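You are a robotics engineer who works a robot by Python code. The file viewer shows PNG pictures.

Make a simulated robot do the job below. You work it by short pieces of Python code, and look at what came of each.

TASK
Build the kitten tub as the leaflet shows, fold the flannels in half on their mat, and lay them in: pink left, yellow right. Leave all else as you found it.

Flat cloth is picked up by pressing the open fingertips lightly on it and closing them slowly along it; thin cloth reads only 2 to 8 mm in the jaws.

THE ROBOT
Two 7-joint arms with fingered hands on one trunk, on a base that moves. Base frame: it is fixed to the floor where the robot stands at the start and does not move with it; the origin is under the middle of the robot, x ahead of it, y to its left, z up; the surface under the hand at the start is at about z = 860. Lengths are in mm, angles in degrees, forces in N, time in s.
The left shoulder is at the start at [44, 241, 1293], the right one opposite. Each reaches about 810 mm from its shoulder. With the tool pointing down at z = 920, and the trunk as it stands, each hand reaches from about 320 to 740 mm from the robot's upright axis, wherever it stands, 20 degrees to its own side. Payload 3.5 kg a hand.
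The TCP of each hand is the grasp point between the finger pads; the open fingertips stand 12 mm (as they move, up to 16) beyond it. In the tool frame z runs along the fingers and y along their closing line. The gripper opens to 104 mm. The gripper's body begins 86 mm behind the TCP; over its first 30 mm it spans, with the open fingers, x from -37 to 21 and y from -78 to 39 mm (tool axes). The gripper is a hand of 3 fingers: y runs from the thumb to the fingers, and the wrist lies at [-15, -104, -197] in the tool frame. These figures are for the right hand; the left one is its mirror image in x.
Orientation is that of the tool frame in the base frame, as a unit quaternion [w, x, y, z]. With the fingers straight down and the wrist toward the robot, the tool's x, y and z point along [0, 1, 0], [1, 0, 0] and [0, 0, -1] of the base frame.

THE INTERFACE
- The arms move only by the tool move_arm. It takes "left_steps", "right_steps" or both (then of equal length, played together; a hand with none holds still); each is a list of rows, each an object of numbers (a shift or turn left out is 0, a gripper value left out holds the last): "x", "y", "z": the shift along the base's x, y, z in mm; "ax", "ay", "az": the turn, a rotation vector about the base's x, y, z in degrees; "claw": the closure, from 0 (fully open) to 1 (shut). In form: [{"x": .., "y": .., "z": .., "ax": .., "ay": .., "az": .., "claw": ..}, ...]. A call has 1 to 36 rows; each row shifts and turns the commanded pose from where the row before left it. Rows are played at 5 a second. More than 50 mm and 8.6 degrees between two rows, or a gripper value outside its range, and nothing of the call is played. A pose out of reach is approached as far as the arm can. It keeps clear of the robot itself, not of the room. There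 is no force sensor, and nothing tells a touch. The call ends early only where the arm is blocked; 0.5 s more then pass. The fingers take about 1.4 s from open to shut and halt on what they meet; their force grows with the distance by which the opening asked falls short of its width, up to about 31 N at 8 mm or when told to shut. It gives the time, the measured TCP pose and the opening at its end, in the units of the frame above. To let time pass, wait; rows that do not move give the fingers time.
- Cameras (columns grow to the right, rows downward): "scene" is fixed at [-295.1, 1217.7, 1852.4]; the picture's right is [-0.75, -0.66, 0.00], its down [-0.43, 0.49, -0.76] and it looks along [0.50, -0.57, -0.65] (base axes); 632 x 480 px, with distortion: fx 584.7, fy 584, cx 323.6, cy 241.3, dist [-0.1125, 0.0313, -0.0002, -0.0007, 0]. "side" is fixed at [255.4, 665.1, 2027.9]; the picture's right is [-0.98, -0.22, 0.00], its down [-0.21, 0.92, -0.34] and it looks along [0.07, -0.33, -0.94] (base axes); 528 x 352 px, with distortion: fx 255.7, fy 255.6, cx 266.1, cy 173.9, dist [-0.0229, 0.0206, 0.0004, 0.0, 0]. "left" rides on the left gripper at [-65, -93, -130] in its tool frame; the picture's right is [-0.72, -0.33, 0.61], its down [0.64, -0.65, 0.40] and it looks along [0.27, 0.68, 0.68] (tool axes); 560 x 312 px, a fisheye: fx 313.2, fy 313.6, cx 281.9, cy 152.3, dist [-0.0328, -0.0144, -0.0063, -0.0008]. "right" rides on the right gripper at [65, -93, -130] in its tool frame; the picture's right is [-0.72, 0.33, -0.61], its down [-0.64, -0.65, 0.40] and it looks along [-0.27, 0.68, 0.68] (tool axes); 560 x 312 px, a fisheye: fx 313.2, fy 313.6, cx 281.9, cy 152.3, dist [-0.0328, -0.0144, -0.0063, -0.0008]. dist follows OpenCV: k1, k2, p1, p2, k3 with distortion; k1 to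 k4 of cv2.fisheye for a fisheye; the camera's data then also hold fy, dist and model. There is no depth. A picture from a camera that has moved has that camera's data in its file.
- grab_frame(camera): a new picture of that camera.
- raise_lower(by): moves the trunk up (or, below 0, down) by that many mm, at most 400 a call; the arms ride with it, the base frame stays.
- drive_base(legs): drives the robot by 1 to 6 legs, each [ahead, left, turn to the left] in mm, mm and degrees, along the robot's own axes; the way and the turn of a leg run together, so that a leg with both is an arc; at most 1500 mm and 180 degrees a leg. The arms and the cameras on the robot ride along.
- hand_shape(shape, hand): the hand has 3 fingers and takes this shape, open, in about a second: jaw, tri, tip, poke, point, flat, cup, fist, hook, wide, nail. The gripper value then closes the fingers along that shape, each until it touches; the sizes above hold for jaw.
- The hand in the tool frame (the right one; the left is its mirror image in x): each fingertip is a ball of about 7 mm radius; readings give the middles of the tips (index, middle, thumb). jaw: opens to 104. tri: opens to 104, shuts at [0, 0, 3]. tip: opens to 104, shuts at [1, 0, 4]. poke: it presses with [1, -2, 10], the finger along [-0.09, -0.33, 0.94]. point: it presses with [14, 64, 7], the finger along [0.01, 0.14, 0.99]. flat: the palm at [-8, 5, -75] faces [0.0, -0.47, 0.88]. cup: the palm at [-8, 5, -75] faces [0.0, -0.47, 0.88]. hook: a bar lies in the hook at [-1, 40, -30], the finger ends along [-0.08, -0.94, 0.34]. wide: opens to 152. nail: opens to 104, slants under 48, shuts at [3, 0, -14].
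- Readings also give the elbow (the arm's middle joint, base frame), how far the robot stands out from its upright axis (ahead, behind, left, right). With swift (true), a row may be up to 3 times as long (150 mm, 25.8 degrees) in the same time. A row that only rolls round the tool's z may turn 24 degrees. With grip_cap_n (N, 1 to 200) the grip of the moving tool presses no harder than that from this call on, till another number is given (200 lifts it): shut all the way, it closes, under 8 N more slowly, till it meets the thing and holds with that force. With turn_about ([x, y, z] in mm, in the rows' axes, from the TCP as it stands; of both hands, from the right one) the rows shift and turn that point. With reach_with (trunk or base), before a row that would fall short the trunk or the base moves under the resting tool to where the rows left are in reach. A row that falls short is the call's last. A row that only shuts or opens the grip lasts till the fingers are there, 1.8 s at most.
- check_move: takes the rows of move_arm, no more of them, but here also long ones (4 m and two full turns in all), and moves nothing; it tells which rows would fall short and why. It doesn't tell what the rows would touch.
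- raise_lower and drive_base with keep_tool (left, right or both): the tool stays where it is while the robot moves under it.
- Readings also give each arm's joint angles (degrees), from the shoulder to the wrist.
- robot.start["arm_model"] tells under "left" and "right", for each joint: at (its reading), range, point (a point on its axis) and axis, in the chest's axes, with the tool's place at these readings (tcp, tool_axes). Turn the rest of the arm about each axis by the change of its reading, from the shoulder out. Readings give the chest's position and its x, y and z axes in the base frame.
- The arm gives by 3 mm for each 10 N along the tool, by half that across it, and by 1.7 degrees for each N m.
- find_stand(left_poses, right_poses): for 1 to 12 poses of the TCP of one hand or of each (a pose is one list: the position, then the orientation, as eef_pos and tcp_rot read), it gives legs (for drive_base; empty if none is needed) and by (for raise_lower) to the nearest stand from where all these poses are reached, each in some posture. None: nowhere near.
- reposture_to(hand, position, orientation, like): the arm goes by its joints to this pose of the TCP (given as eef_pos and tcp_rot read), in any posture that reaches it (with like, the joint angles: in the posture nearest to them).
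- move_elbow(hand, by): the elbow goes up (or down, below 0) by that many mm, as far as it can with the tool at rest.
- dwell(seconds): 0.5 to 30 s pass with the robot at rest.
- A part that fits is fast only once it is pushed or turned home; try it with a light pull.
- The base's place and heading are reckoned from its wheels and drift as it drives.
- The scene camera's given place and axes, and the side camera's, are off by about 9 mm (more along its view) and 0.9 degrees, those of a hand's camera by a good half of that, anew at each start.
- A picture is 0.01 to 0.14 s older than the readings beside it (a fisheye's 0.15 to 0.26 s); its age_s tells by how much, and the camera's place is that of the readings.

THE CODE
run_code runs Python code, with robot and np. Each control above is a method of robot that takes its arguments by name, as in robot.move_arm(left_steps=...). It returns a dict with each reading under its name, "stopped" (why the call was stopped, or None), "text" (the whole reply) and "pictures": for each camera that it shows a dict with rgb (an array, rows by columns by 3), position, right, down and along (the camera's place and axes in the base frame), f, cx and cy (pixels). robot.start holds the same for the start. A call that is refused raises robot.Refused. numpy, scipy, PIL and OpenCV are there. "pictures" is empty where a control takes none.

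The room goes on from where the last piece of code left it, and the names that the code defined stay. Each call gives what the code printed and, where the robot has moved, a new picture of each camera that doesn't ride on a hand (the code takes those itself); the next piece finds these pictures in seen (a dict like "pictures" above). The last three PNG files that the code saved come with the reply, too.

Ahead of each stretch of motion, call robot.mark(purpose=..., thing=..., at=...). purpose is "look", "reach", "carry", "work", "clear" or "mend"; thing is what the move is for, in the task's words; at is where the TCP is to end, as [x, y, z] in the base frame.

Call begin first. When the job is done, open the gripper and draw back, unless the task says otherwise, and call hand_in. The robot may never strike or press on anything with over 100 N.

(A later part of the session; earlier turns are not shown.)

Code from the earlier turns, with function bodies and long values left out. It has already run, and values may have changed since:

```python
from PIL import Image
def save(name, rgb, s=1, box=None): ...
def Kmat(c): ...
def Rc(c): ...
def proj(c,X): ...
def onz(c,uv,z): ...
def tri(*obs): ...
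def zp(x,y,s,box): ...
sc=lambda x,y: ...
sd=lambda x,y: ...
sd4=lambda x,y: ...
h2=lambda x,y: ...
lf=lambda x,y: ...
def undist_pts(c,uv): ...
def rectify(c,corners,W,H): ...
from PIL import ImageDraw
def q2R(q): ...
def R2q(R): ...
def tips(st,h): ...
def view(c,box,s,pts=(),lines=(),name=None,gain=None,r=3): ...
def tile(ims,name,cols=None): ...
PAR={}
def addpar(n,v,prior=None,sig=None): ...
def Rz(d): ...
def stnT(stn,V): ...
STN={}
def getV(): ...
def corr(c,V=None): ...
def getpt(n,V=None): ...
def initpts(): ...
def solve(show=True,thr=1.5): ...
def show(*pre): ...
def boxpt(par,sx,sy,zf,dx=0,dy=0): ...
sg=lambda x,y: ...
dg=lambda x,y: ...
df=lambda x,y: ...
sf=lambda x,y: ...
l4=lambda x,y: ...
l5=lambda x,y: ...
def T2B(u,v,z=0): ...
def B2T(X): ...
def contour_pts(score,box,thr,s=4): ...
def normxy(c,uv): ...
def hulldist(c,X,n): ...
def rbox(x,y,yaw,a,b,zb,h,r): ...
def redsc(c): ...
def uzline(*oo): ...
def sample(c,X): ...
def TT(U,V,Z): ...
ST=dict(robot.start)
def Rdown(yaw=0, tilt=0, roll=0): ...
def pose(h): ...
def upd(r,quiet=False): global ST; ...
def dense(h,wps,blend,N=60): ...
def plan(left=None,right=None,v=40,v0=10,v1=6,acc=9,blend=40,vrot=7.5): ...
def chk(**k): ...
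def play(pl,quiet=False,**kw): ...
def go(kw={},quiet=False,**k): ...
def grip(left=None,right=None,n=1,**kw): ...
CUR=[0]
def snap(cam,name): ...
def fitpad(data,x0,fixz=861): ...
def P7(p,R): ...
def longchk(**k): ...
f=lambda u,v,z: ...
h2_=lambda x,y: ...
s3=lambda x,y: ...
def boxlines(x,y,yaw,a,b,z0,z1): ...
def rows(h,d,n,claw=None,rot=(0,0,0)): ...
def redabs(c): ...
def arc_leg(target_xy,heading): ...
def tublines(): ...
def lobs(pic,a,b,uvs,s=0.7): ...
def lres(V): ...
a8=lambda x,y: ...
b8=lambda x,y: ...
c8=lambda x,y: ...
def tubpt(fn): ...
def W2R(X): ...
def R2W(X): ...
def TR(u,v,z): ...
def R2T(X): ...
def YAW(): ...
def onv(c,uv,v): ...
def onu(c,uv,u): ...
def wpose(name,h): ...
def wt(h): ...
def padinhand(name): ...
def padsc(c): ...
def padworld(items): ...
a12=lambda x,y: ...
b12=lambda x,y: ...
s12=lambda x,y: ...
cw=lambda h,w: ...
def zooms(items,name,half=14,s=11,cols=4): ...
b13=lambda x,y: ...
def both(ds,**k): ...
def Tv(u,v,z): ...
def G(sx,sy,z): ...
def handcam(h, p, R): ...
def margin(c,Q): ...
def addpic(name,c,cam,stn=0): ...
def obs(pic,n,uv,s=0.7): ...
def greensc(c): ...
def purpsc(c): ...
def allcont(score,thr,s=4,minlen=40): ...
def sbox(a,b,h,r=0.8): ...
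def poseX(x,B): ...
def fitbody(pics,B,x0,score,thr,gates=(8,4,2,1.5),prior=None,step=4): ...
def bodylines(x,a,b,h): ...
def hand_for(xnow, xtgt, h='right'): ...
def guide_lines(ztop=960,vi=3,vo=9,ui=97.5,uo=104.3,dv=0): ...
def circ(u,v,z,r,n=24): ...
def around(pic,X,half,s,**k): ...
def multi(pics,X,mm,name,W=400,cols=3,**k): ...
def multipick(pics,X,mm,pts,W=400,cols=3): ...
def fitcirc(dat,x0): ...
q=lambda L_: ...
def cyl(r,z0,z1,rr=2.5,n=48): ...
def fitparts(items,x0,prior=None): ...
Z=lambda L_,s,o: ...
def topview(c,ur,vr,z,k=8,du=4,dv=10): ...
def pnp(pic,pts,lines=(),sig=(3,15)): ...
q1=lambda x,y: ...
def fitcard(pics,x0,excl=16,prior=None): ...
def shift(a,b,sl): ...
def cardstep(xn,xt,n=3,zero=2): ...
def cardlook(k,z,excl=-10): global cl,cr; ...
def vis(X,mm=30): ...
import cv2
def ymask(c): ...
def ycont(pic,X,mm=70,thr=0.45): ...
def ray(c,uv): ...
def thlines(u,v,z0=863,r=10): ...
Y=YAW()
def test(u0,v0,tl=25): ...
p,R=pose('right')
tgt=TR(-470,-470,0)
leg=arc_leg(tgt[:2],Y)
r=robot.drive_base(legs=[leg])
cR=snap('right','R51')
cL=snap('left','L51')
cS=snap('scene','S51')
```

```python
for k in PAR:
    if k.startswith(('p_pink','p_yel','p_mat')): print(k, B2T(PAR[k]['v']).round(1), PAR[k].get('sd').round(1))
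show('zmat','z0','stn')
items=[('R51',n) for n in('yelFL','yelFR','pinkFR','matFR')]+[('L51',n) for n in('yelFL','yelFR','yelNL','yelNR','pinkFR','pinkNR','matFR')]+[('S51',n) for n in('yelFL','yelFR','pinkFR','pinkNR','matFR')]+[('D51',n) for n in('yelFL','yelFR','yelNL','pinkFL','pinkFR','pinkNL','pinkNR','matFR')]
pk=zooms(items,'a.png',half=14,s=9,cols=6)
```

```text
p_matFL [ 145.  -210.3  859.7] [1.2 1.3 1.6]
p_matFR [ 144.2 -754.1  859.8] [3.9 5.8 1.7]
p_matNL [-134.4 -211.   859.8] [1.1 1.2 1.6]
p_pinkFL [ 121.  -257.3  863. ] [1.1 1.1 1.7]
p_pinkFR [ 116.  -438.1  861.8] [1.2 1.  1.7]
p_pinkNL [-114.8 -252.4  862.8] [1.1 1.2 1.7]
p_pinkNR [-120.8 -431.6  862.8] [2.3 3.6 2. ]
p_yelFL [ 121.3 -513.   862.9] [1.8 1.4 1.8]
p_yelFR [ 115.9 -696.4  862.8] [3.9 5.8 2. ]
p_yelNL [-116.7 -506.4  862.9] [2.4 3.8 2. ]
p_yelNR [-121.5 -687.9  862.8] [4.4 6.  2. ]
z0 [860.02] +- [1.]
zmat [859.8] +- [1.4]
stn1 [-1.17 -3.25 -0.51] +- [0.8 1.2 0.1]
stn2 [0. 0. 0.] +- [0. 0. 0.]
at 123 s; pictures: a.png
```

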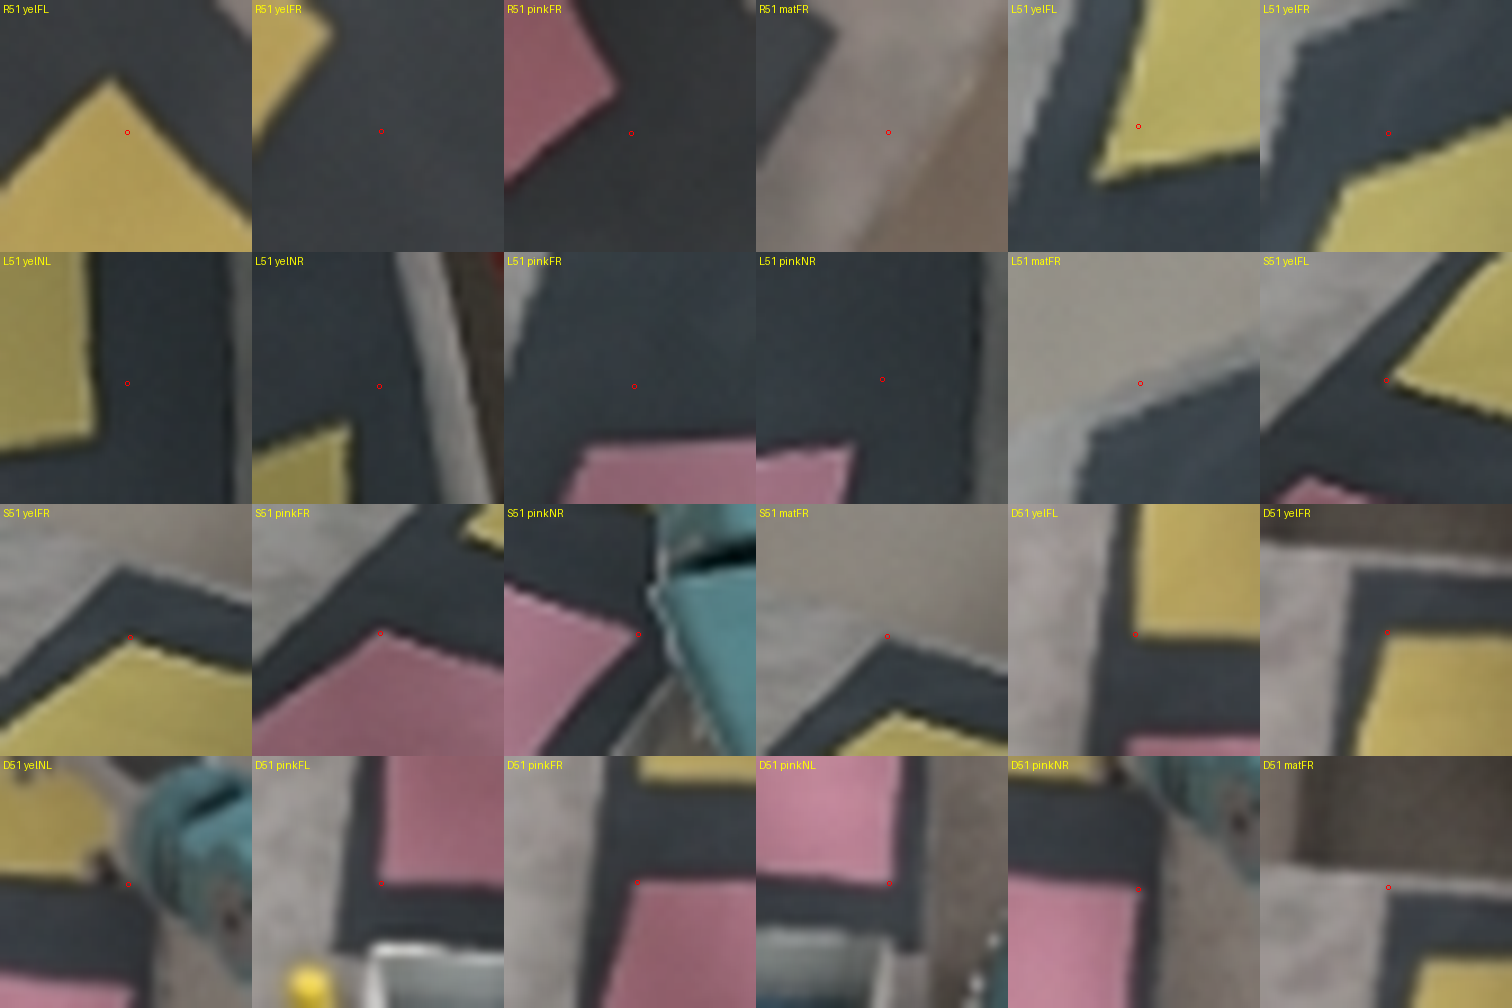

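```python
for k,(x,y) in {0:(111,75),1:(334,33),2:(621,89),3:(838,33),4:(1093,183),5:(1344,187),6:(97,437),7:(351,424),8:(587,447),9:(855,445),10:(1090,431)}.items(): pk(k,x,y,0.6)
for k,(x,y) in {11:(1389,380),12:(129,637),13:(380,630),14:(640,634),15:(888,636)}.items(): pk(k,x,y,0.8)
solve(); show('stn','zmat','z0','cam_left','cam_right')
for k in PAR:
    if k.startswith(('p_pink','p_yel','p_mat')): print(k, B2T(PAR[k]['v']).round(1), PAR[k].get('sd').round(1))
Y=YAW(); print(Y, R2T(pose('left')[0]),R2T(pose('right')[0]),R2T(np.r_[ST['robot x, y, heading'][:2],0]))
```

```text
cost 103.6 nobs 234
  res L19 tubTNL [-2.2 -0.8]
cam_left [-0.08 -0.33 -0.24  3.06  2.85  1.53] +- [0.1 0.1 0.1 0.8 0.7 0.7]
cam_right [ 0.6  -0.55  0.52 -4.56  3.37  2.06] +- [0.1 0.1 0.1 0.7 0.6 0.6]
z0 [859.98] +- [1.]
zmat [860.06] +- [1.2]
stn1 [-1.22 -3.19 -0.52] +- [0.8 1.1 0.1]
stn2 [-3.37 -2.53 -0.89] +- [1.4 3.2 0.3]
p_matFL [ 145.1 -210.4  860. ] [1.2 1.2 1.5]
p_matFR [ 143.9 -751.7  860.5] [1.9 1.7 1.5]
p_matNL [-134.4 -211.   860. ] [1.1 1.2 1.4]
p_pinkFL [ 121.2 -257.3  863.2] [1.1 1.  1.6]
p_pinkFR [ 116.5 -438.   861.9] [1.1 0.9 1.3]
p_pinkNL [-114.8 -252.4  863. ] [1.  1.2 1.6]
p_pinkNR [-121.7 -430.9  863.1] [1.3 1.9 1.8]
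p_yelFL [ 121.6 -513.1  862.9] [1.3 1.1 1.3]
p_yelFR [ 115.6 -694.2  863.1] [1.7 1.5 1.5]
p_yelNL [-117.3 -506.4  863. ] [1.4 2.1 1.8]
p_yelNR [-122.8 -687.5  863. ] [2.  3.  1.9]
9.084141686791067 [ -69.9 -370.9 1093.6] [  44.1 -773.5 1069.9] [-471.8 -463.6    0. ]
at 123 s; pictures: none, as the robot has not moved
```

```python
def top(pic,ur,vr,z=863,k=3,grid=50,pts=(),lines=()):
    # picture with u up, v to the left (as the robot sees the table)
    c=corr(pic) if isinstance(pic,str) else pic
    uu=np.arange(ur[1],ur[0],-1/k); vv=np.arange(vr[1],vr[0],-1/k)
    P=TT(uu[:,None],vv[None,:],z); sh=P.shape[:2]; P=P.reshape(-1,3)
    uv=proj(c,P).reshape(*sh,2).astype(np.float32); back=(((P-c['position'])@c['along'])<=0).reshape(sh); uv[back]=-10
    a=cv2.remap(np.ascontiguousarray(c['rgb']),uv[...,0],uv[...,1],cv2.INTER_CUBIC)
    im=Image.fromarray(a); d=ImageDraw.Draw(im); f=lambda u,v:((vr[1]-v)*k,(ur[1]-u)*k)
    for u in range(int(np.ceil(ur[0]/grid))*grid,int(ur[1])+1,grid):
        d.text((2,f(u,0)[1]-5),str(u),fill='cyan')
        for v in range(int(np.ceil(vr[0]/grid))*grid,int(vr[1])+1,grid):
            x,y=f(u,v); d.line([(x-4,y),(x+4,y)],fill='cyan'); d.line([(x,y-4),(x,y+4)],fill='cyan')
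    for v in range(int(np.ceil(vr[0]/grid))*grid,int(vr[1])+1,grid): d.text((f(0,v)[0]-10,2),str(v),fill='cyan')
    for p in pts: x,y=f(p[0],p[1]); d.ellipse([x-3,y-3,x+3,y+3],outline='red')
    for ln in lines: d.line([f(p[0],p[1]) for p in ln],fill='red')
    d.text((30,im.height-14),c.get('name',''),fill='white')
    return im
tile([top('L51',(-150,160),(-730,-470)),top('R51',(-150,160),(-730,-470))],'a.png',2)
```

```text
at 123 s; pictures: a.png
```

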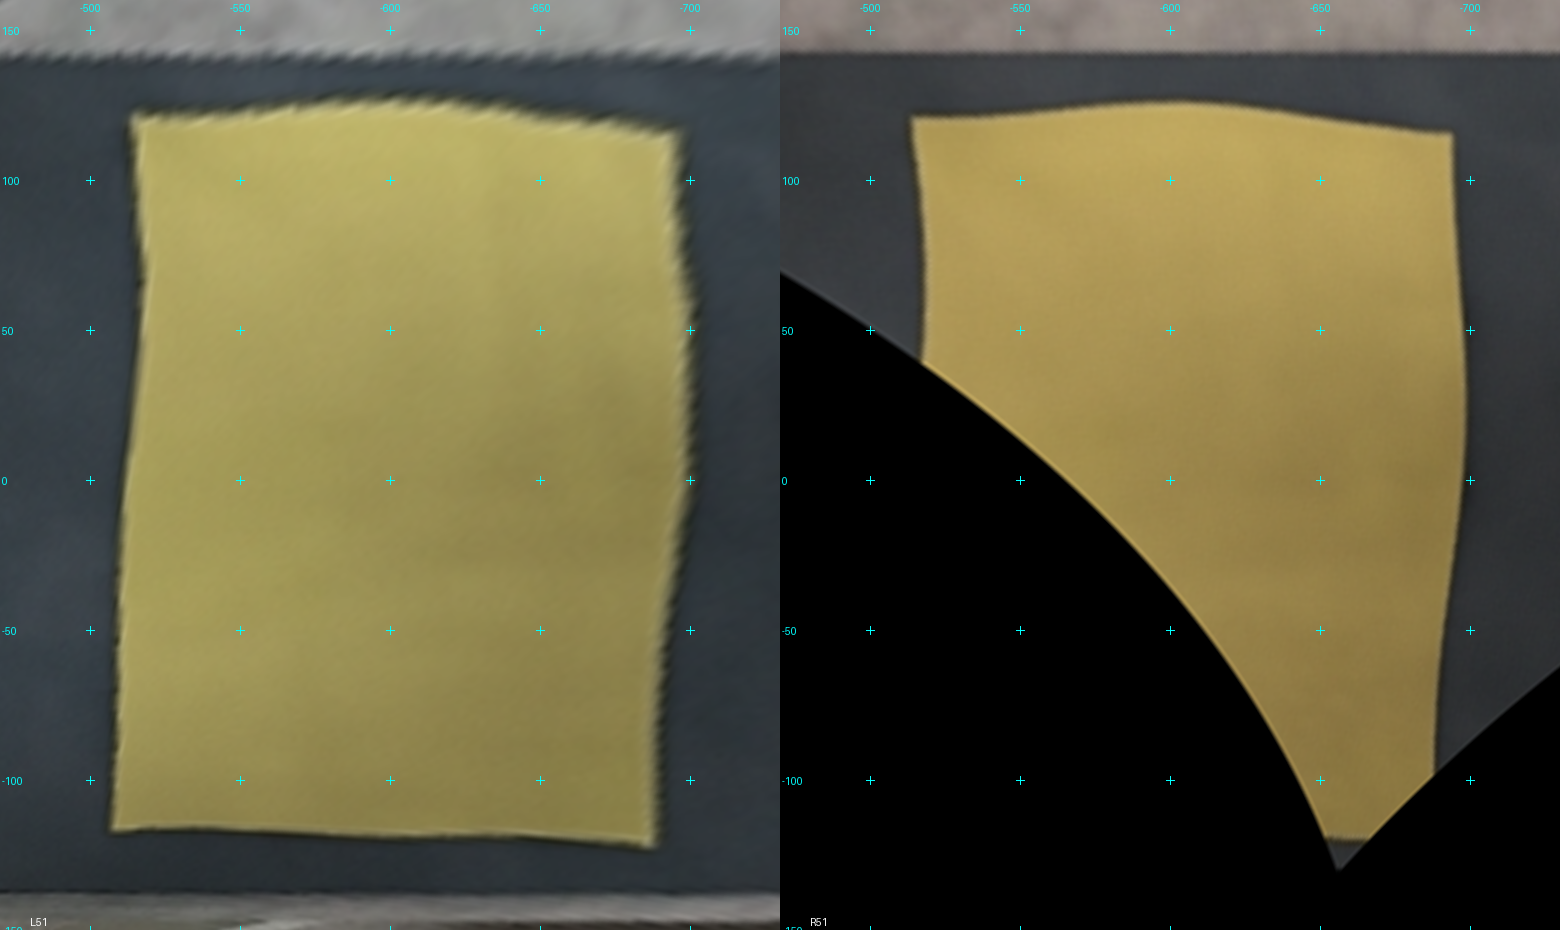

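```python
def frame(nm):
    P={k:B2T(PAR['p_'+nm+k]['v'])[:2] for k in('FL','FR','NL','NR')}
    C=sum(P.values())/4; e=(P['FL']+P['FR']-P['NL']-P['NR']); e/=np.linalg.norm(e); return C,e,np.array([-e[1],e[0]])
def FP(fr,a,b,z):
    C,e1,e2=fr; q=C+a*e1+b*e2; return TR(q[0],q[1],z)
def FY(fr): return YAW()+np.degrees(np.arctan2(fr[1][1],fr[1][0]))
fy=frame('yel'); print(fy)
SG={'left':1,'right':-1}
def HR(fr,h,yaw=18,tilt=0.7): return Rdown(FY(fr)-SG[h]*yaw,tilt)
W0=34
robot.mark(purpose="reach",thing="yellow flannel",at=FP(fy,88,-68,873).tolist())
mv={h:[(FP(fy,86,SG[h]*72,950),HR(fy,h),cw(h,W0)),(FP(fy,88,SG[h]*68,886),HR(fy,h),cw(h,W0))] for h in SG}
r=chk(**mv,v=40,v1=4)
if 'every row' in r['text']:
    go(**mv,v=40,v1=3)
    cR=snap('right','R52'); cL=snap('left','L52')
    for h in SG: print(h,R2T(pose(h)[0]),[R2T(x).round(1).tolist() for x in tips(ST,h)])
    tile([view(cL,(0,0,560,312),1.7),view(cR,(0,0,560,312),1.7)],'a.png',2)
```

```text
(array([  -0.7, -600.3]), array([ 1., -0.]), array([0., 1.]))
rows [12, 12]
every row is in reach
left fingertips at the last pose, as now bent (base frame): [[536.0, -248.0, 883.0], [540.0, -231.0, 883.0], [485.0, -232.0, 883.0]]
right fingertips at the last pose, as now bent (base frame): [[547.0, -358.0, 881.0], [555.0, -373.0, 881.0], [506.0, -384.0, 882.0]]
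left [ 512.9 -237.6  886.4] yaw -10.6 z [0.012, 0.002, -1.0] w 34.7 q [55.2, -2.9, -67.4, 58.5, 20.4, -57.7, 42.9]
right [ 528.6 -373.9  885.4] yaw 25.5 z [0.009, 0.004, -1.0] w 32.0 q [34.7, 27.8, -36.1, 85.7, 30.3, -60.3, 14.3]
t 125.9 base [-53.6, -255.6, 8.9] chest [-26.6, -256.9, 1295.0]
left [  90.4 -535.7  886.4] [[111.9, -549.8, 883.5], [117.5, -533.6, 881.8], [67.7, -526.6, 883.4]]
right [  84.4 -672.7  885.4] [[105.5, -660.1, 881.6], [110.8, -675.9, 881.6], [60.8, -679.6, 881.7]]
at 126 s; pictures: scene, side, a.png
```

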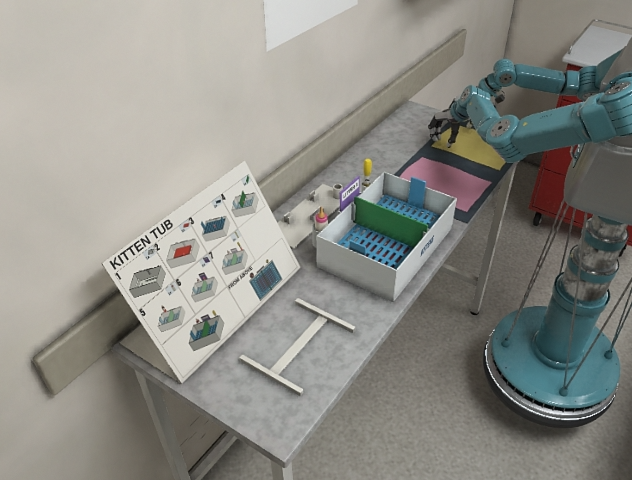

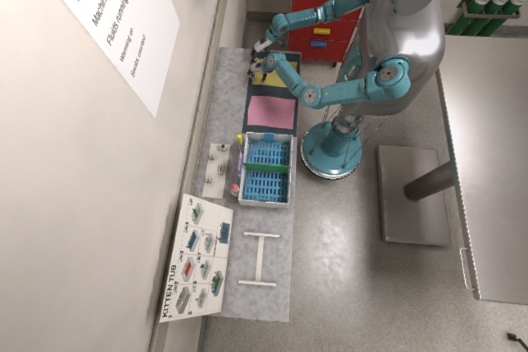

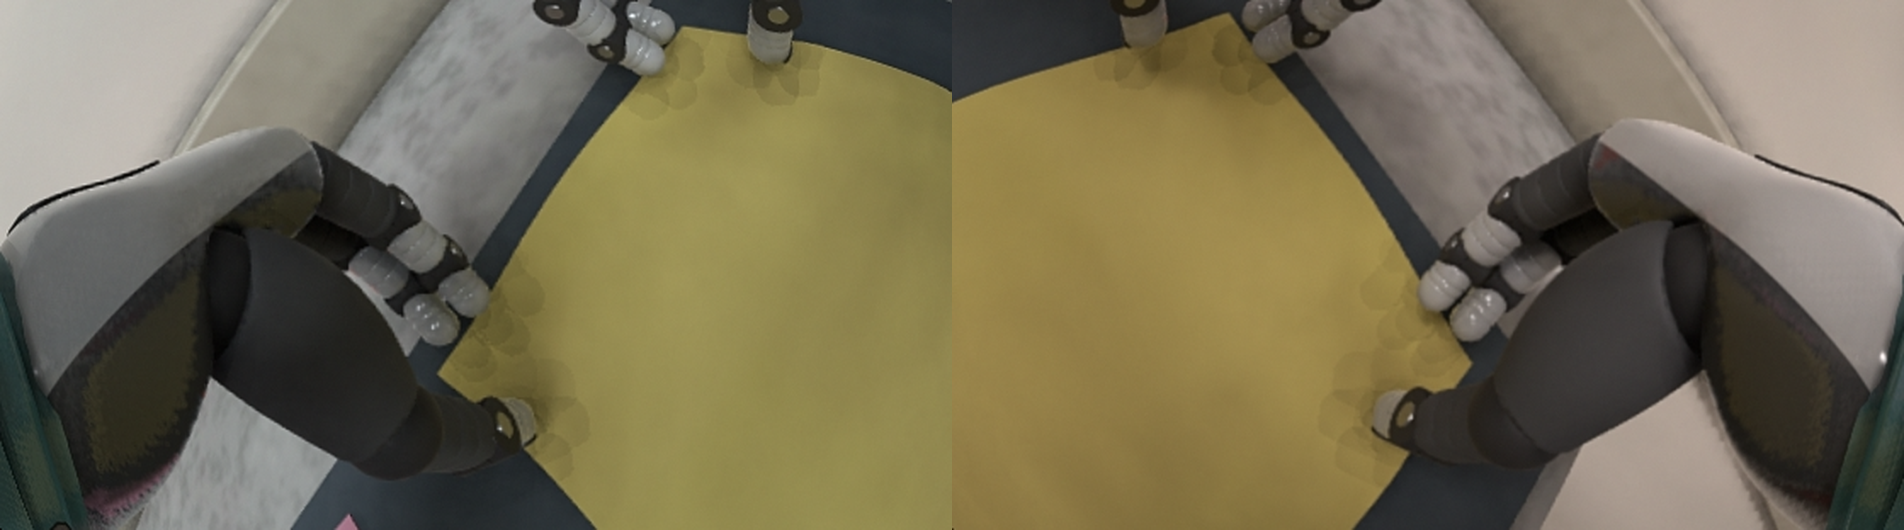

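```python
items=[('L52','yelFL'),('L52','yelFR'),('R52','yelFL'),('R52','yelFR'),('L52','pinkFR')]
pk=zooms(items,'a.png',half=14,s=10,cols=5)
tp=[R2T(x) for h in SG for x in tips(ST,h)]
tile([top('L52',(20,160),(-720,-490),k=4,pts=tp),top('R52',(20,160),(-720,-490),k=4,pts=tp)],'b.png',2)
```

```text
at 126 s; pictures: a.png, b.png
```

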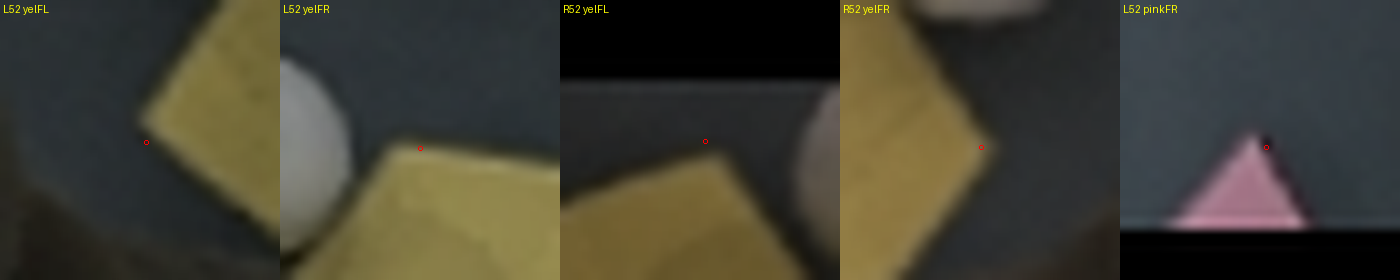

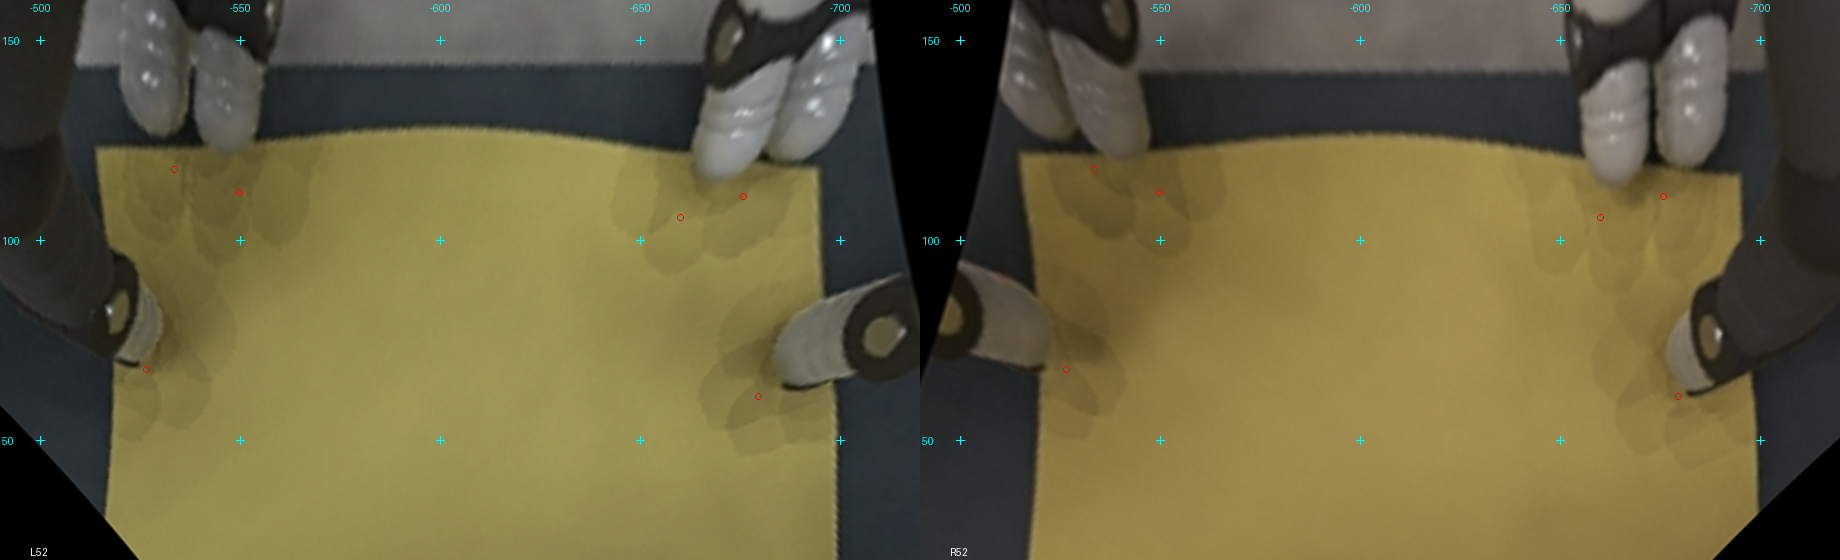

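```python
for k,(x,y) in {0:(139,121),1:(396,142),2:(722,149),3:(997,146),4:(1253,132)}.items(): pk(k,x,y,0.6)
solve(); show('stn2','zmat')
for k in ('yelFL','yelFR','pinkFR'): print(k, B2T(PAR['p_'+k]['v']).round(1), PAR['p_'+k].get('sd').round(1))
fy=frame('yel'); print(fy[0],FY(fy))
for h in SG: print(h,R2T(pose(h)[0]),[R2T(x).round(1).tolist() for x in tips(ST,h)])
```

```text
cost 104.9 nobs 239
  res L19 tubTNL [-2.2 -0.8]
zmat [860.06] +- [1.]
stn2 [-4.15 -2.17 -0.92] +- [1.1 3.1 0.3]
yelFL [ 122.1 -513.6  862.6] [1.1 1.  1. ]
yelFR [ 116.  -694.3  863.1] [1.6 1.5 1.2]
pinkFR [ 116.7 -438.   862.1] [1.  0.9 1. ]
[  -0.5 -600.4] 7.420996070888288
left [  89.7 -535.6  886.4] [[111.3, -549.7, 883.5], [116.8, -533.5, 881.8], [67.0, -526.5, 883.4]]
right [  83.7 -672.6  885.4] [[104.8, -660.0, 881.6], [110.1, -675.8, 881.6], [60.1, -679.4, 881.7]]
at 126 s; pictures: none, as the robot has not moved
```

```python
def two(dl,dr,n,cl=None,cr=None,**kw):
    return dict(left_steps=rows('left',dl,n,cl),right_steps=rows('right',dr,n,cr))
def cat(*pls):
    return {k:sum([p[k] for p in pls],[]) for k in pls[0]}
def rep():
    for h in SG: print(h,R2T(pose(h)[0]).round(1),'w',ST[h+'_width'],'tips z',tips(ST,h)[:,2].round(1),ST[h+'_fingertips'])
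play(cat(two(Tv(-0.5,-2,-10.4),Tv(1,0,-9.6),2),two((0,0,-4),(0,0,-4),2),two((0,0,0),(0,0,0),1)),quiet=True); rep()
print('aim',886.4-14.4,885.4-13.6)
cR=snap('right','R53'); cL=snap('left','L53')
tile([view(cL,(160,0,560,312),2.3),view(cR,(0,0,400,312),2.3)],'a.png',2)
```

```text
left [  87.6 -538.7  874.9] w 35.3 tips z [872.  870.3 871.9] [[-6.1, 25.0, 3.2], [11.0, 24.8, 4.9], [0.9, -24.5, 2.7]]
right [  86.3 -672.4  875.7] w 36.0 tips z [871.9 871.9 873.4] [[6.2, 23.8, 4.0], [-10.5, 24.4, 4.1], [-0.3, -26.2, 2.0]]
aim 872.0 871.8
at 127 s; pictures: scene, side, a.png
```

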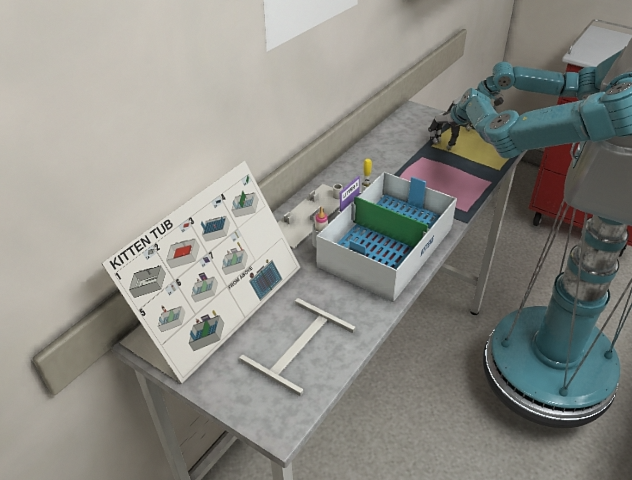

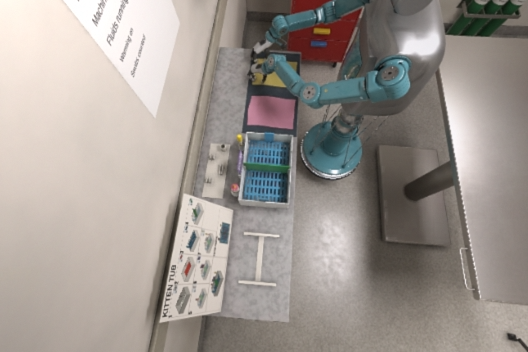

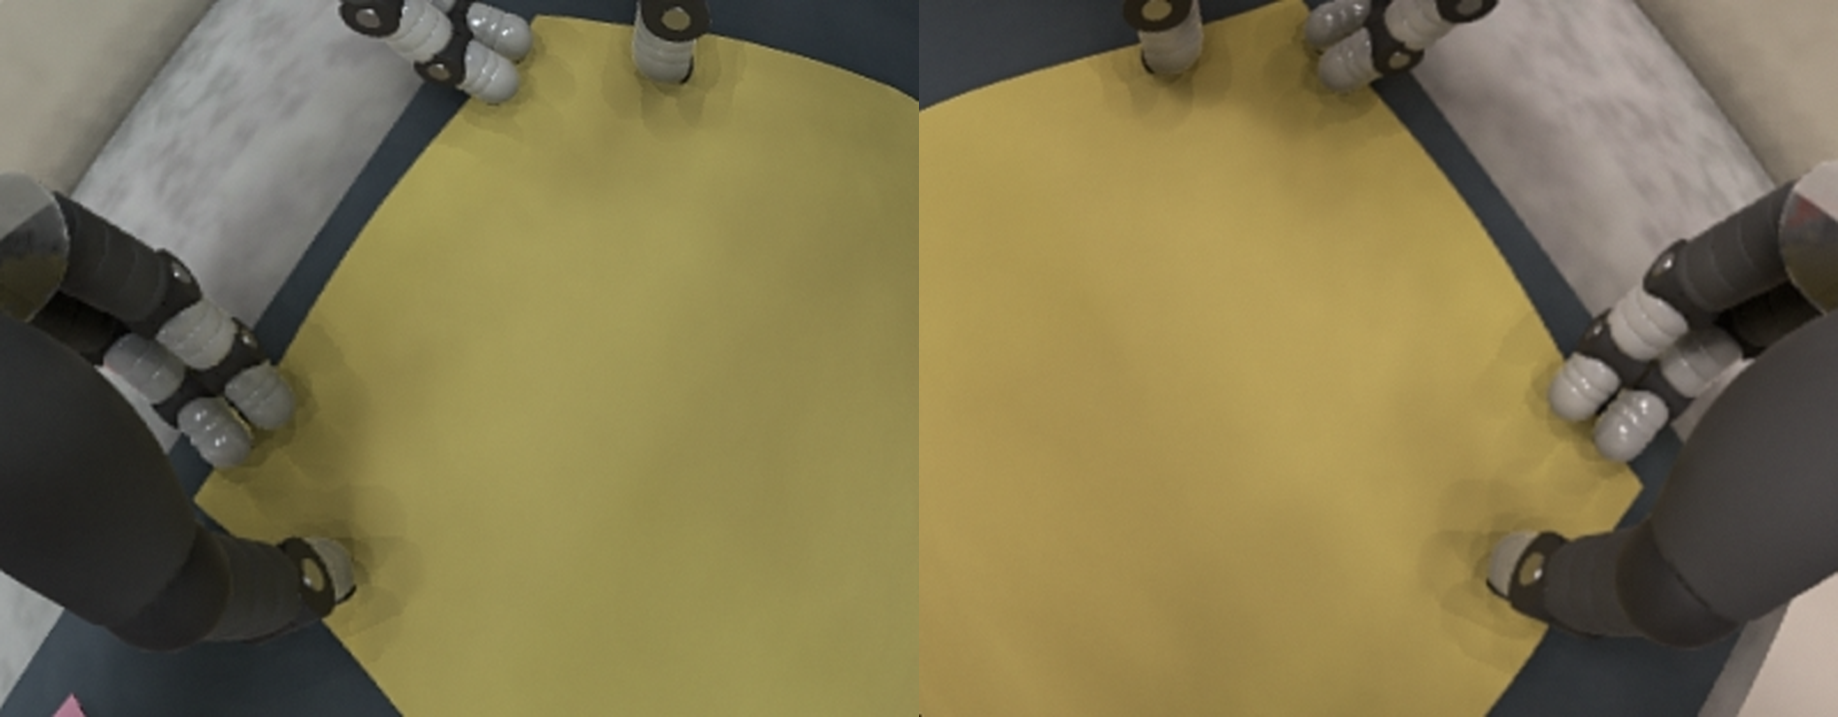

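```python
robot.mark(purpose="work",thing="yellow flannel",at=FP(fy,74,-64,875).tolist())
def Fv(fr,a,b,z):
    q=a*fr[1]+b*fr[2]; return Tv(q[0],q[1],z)
def closerows(h,d,n,w0,dz0=0):
    out=[]
    for i in range(n):
        w=w0*(1-(i+1)/n); out.append(dict(x=d[0]/n,y=d[1]/n,z=d[2]/n+(dz0 if i==0 else 0),claw=float(cw(h,w))))
    return out+[dict(claw=1.0)]
play(dict(left_steps=closerows('left',Fv(fy,-14,-3,0),8,W0,0.5),right_steps=closerows('right',Fv(fy,-14,3,0),8,W0,1.0)),quiet=True,grip_cap_n=200); rep()
cR=snap('right','R54'); cL=snap('left','L54')
tile([view(cL,(160,0,560,312),2.3),view(cR,(0,0,400,312),2.3)],'a.png',2)
```

```text
left [  74.  -539.1  874.8] w 0.0 tips z [870.  870.9 871.8] [[-6.1, 7.3, 4.9], [10.7, 6.1, 4.0], [0.0, -3.3, 2.9]]
right [  73.4 -668.5  875.2] w 0.3 tips z [870.7 870.6 872.4] [[6.3, 5.6, 4.6], [-11.1, 5.5, 4.7], [0.1, -3.9, 2.7]]
at 130 s; pictures: scene, side, a.png
```

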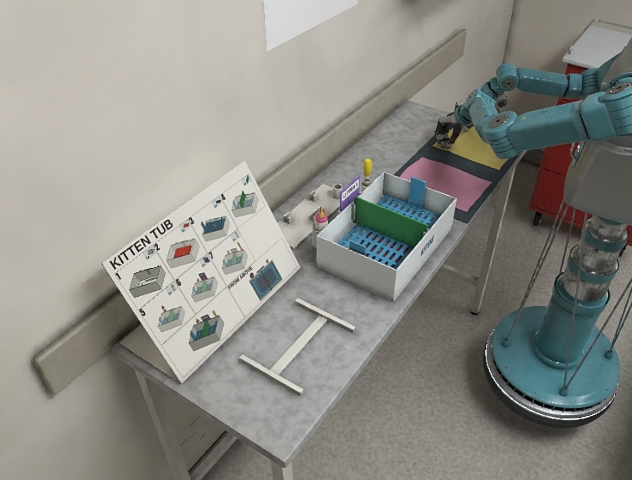

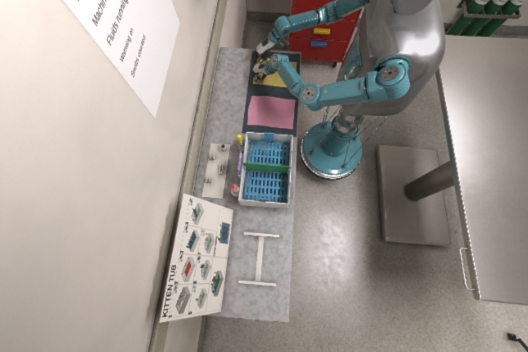

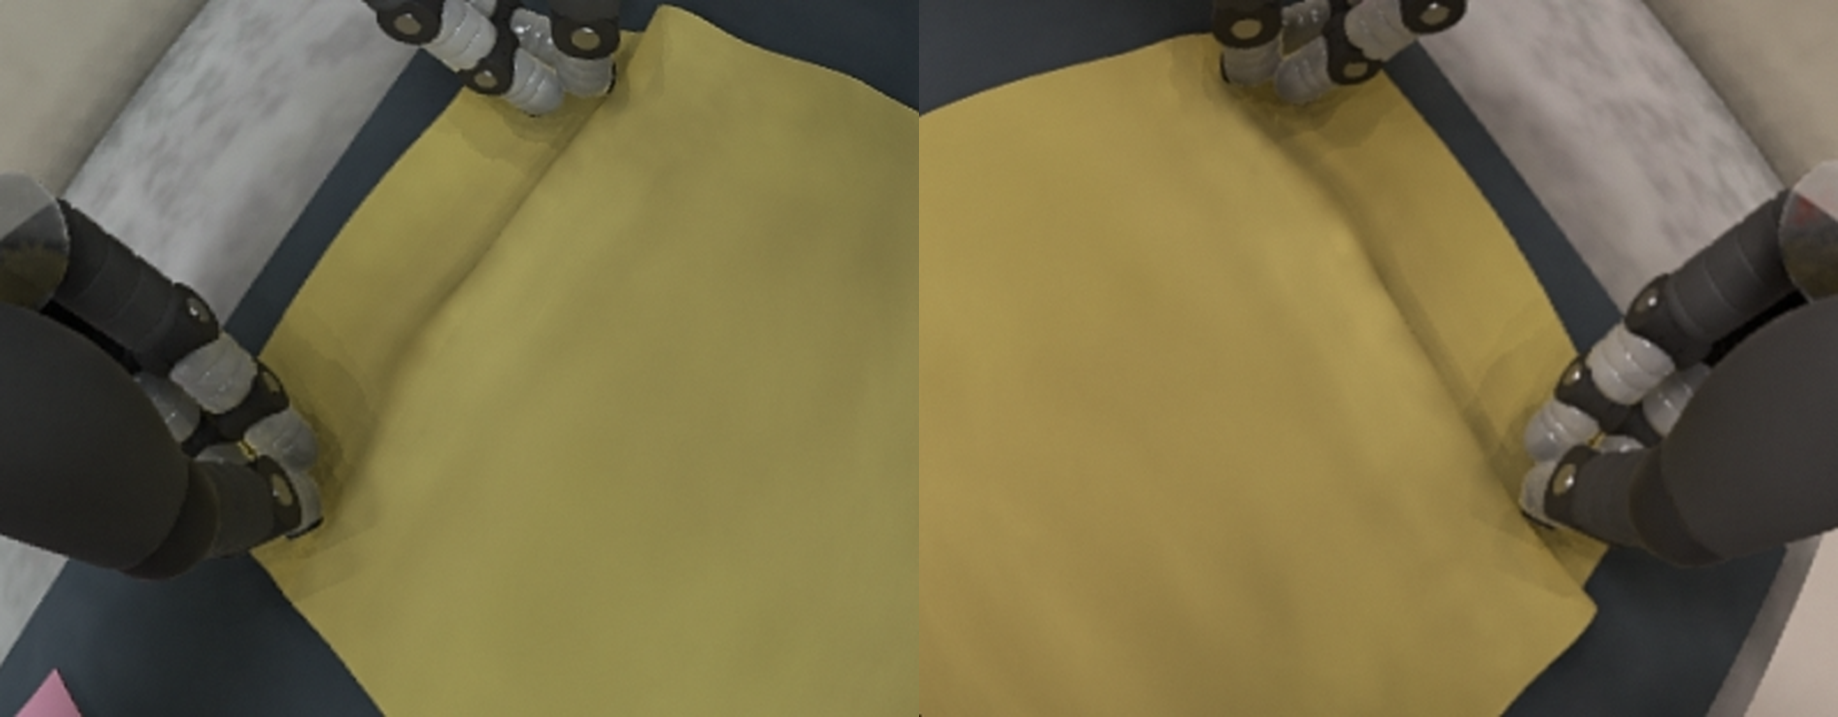

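```python
tp=[R2T(x) for h in SG for x in tips(ST,h)]
cS=snap('scene','S54'); cD=snap('side','D54')
tile([top('L54',(-40,160),(-720,-490),k=4,pts=tp),top('R54',(-40,160),(-720,-490),k=4,pts=tp)],'b.png',2)
tile([view(corr('L54'),(330,0,480,80),6),view(corr('R54'),(90,0,240,80),6),view(cS,(420,100,520,180),9),view(cD,(240,45,310,100),12)],'a.png',2)
```

```text
at 130 s; pictures: b.png, a.png
```

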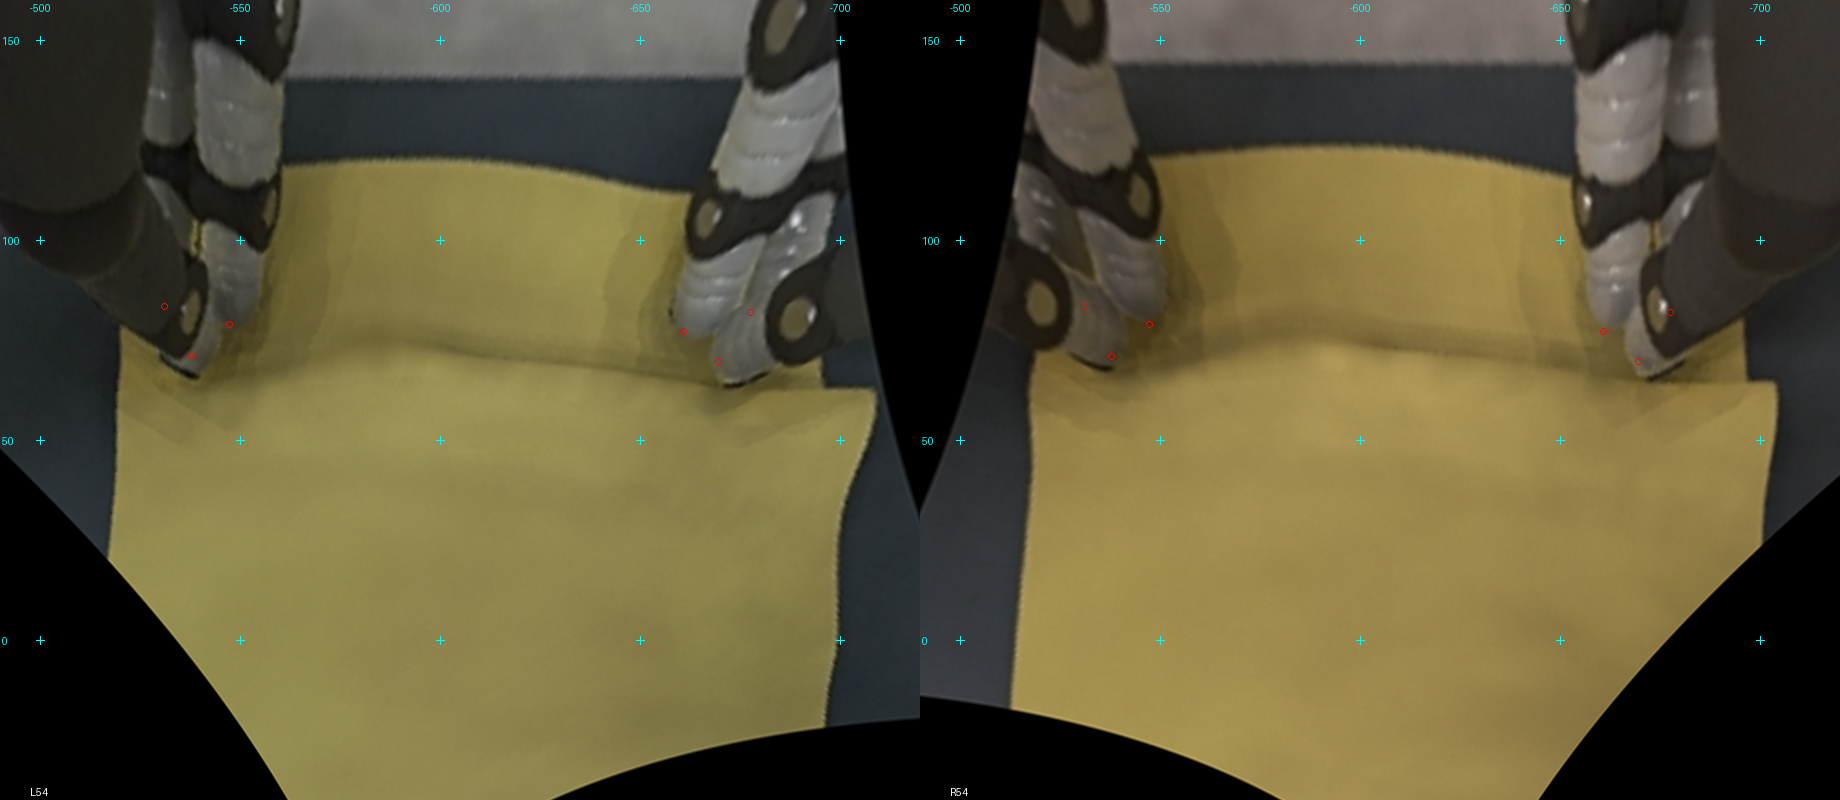

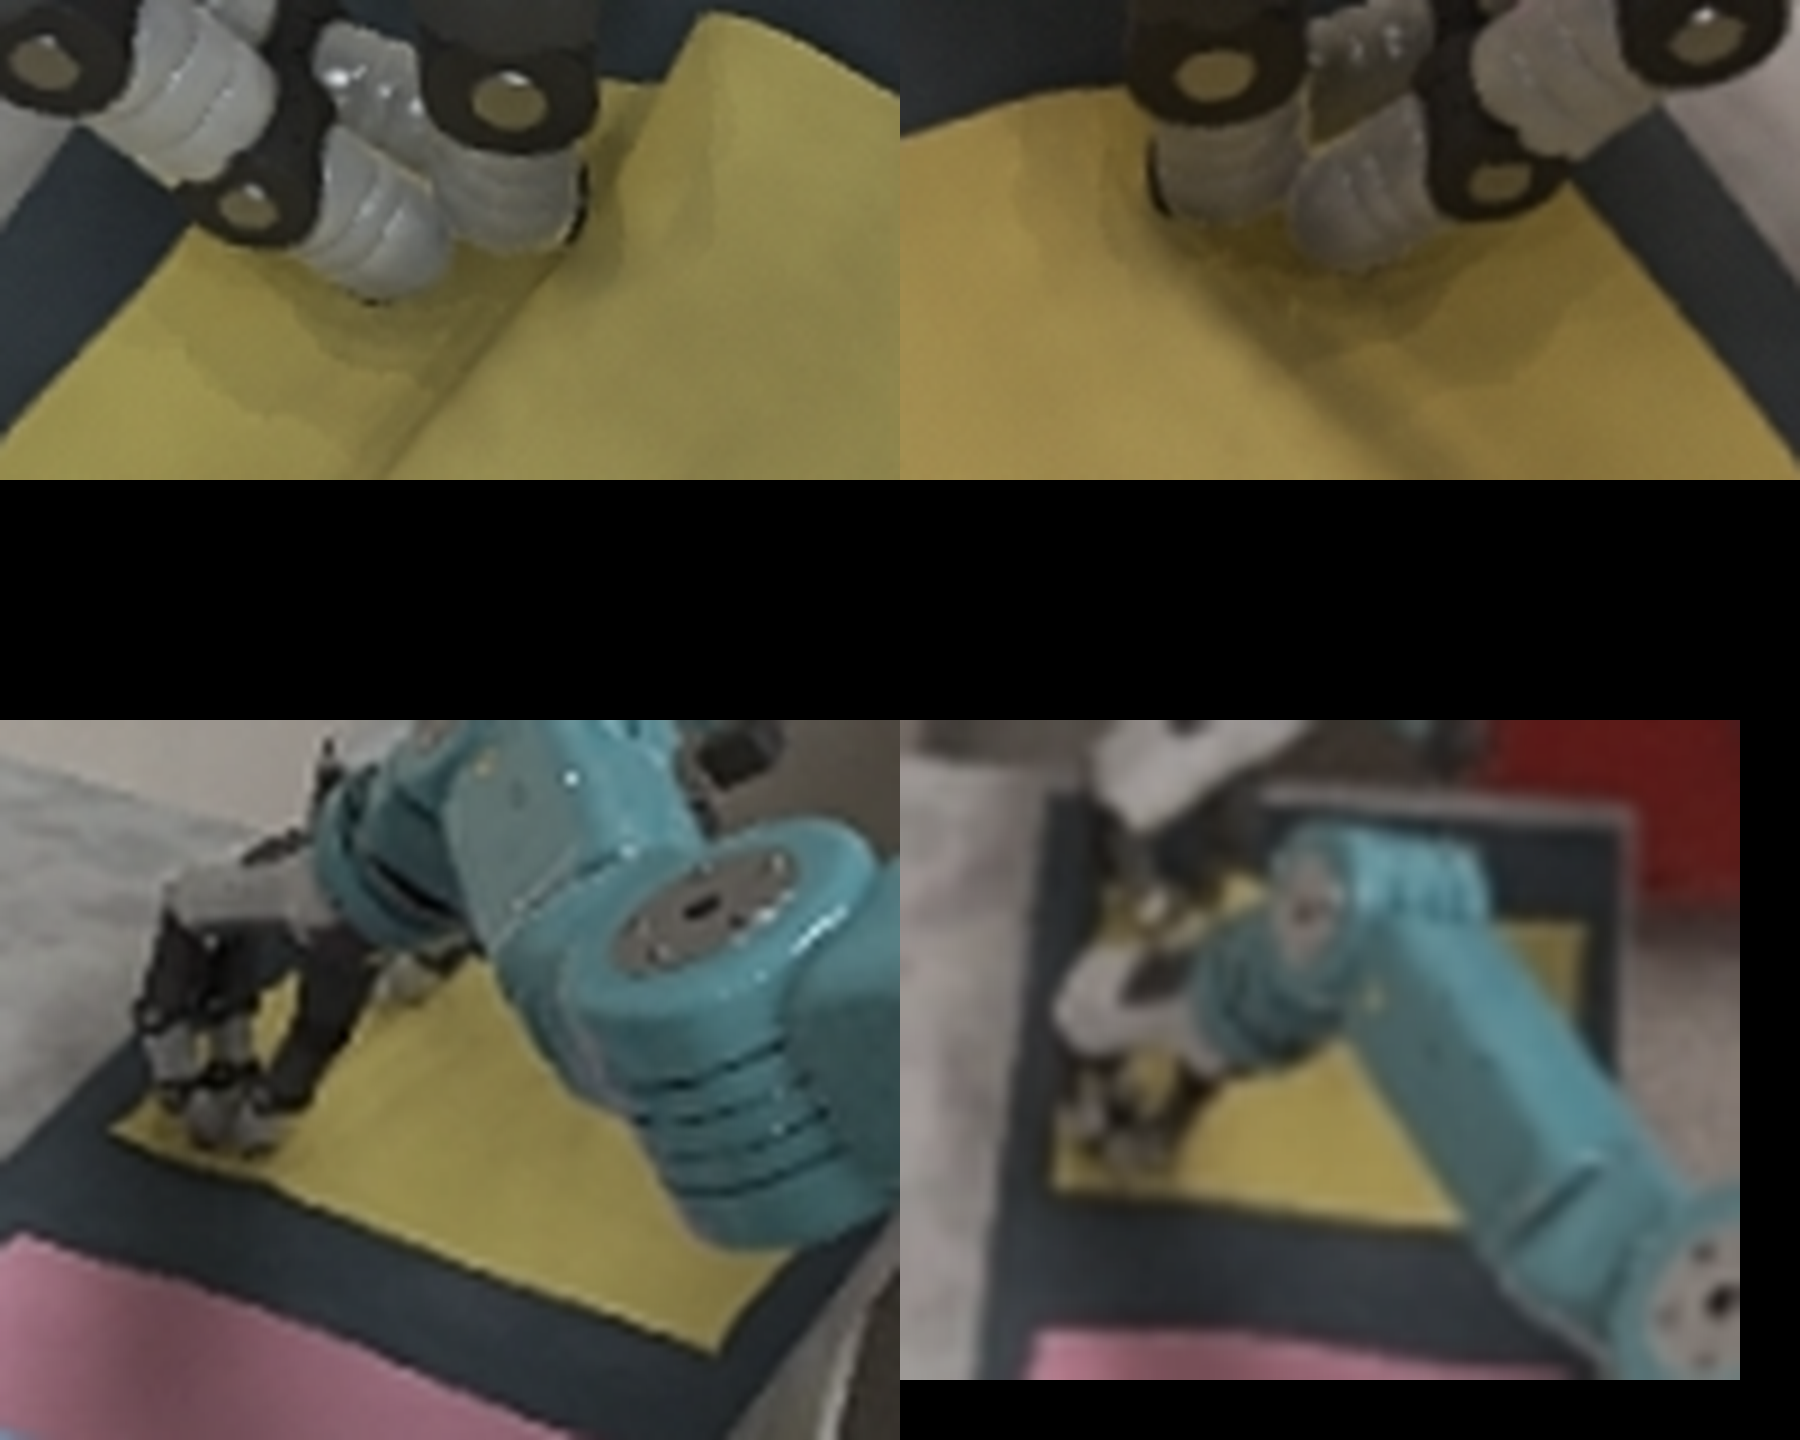

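```python
c=corr('L54')
im=view(c,(370,0,560,70),9,name='a.png')
m=ymask(c)
# top boundary of the yellow region (right side edge of the flannel)
c0=corr('L53'); m0=ymask(c0)
def topb(m,x):
    col=m[:,x]; i=np.argmax(col>0.3); return i-1+(0.3-col[i-1])/(col[i]-col[i-1])
E0=np.array([B2T(onz(c0,(x,topb(m0,x)),863)) for x in range(470,560,4)]); print(E0.round(1).tolist())
for x in range(430,560,4):
    y=topb(m,x); P=B2T(onv(c,(x,y),-697.5)); print(x,round(y,1),P.round(1))
```

```text
[[53.2, -698.2, 863.0], [50.6, -699.5, 863.0], [47.4, -698.4, 863.0], [44.6, -698.8, 863.0], [41.8, -698.9, 863.0], [38.9, -698.7, 863.0], [36.0, -698.4, 863.0], [33.2, -698.5, 863.0], [30.3, -698.4, 863.0], [27.6, -698.9, 863.0], [25.0, -699.7, 863.0], [22.0, -698.7, 863.0], [19.2, -698.7, 863.0], [16.4, -698.6, 863.0], [13.6, -698.8, 863.0], [10.8, -698.7, 863.0], [8.1, -699.5, 863.0], [5.1, -698.7, 863.0], [2.2, -698.5, 863.0], [-0.6, -698.6, 863.0], [-3.5, -698.3, 863.0], [-6.4, -698.0, 863.0], [-9.3, -698.2, 863.0]]
430 14.0 [-405.5 -917.6  859. ]
434 13.4 [-409.2 -917.   860.4]
438 13.7 [-412.5 -916.6  860.8]
442 9.9 [-417.2 -915.9  865.2]
446 4.3 [-422.3 -915.2  871.2]
450 2.4 [-426.  -914.6  873.5]
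454 3.4 [-428.7 -914.2  873.2]
458 4.0 [-431.6 -913.8  873.4]
462 5.3 [-434.2 -913.4  872.8]
466 7.5 [-436.7 -913.1  871.6]
470 11.3 [-438.8 -912.8  869. ]
474 13.4 [-441.3 -912.4  867.9]
478 15.6 [-443.7 -912.1  866.7]
482 17.6 [-446.3 -911.7  865.8]
486 19.4 [-448.9 -911.3  865.1]
490 20.8 [-451.6 -910.9  864.8]
494 22.0 [-454.4 -910.5  864.6]
498 23.2 [-457.1 -910.1  864.6]
502 24.0 [-459.9 -909.7  864.8]
506 26.1 [-462.5 -909.4  864. ]
510 26.9 [-465.3 -909.   864.3]
514 28.2 [-468.  -908.6  864.2]
518 29.6 [-470.7 -908.2  864.1]
522 30.1 [-473.5 -907.8  864.8]
526 32.2 [-476.1 -907.4  864.1]
530 33.6 [-478.9 -907.   864.1]
534 35.5 [-481.6 -906.6  863.6]
538 37.7 [-484.3 -906.2  863. ]
542 38.9 [-487.1 -905.8  863.3]
546 41.0 [-489.8 -905.4  862.9]
550 44.4 [-492.6 -905.   861.4]
554 46.5 [-495.4 -904.6  861. ]
558 48.4 [-498.3 -904.2  860.8]
at 130 s; pictures: a.png
```

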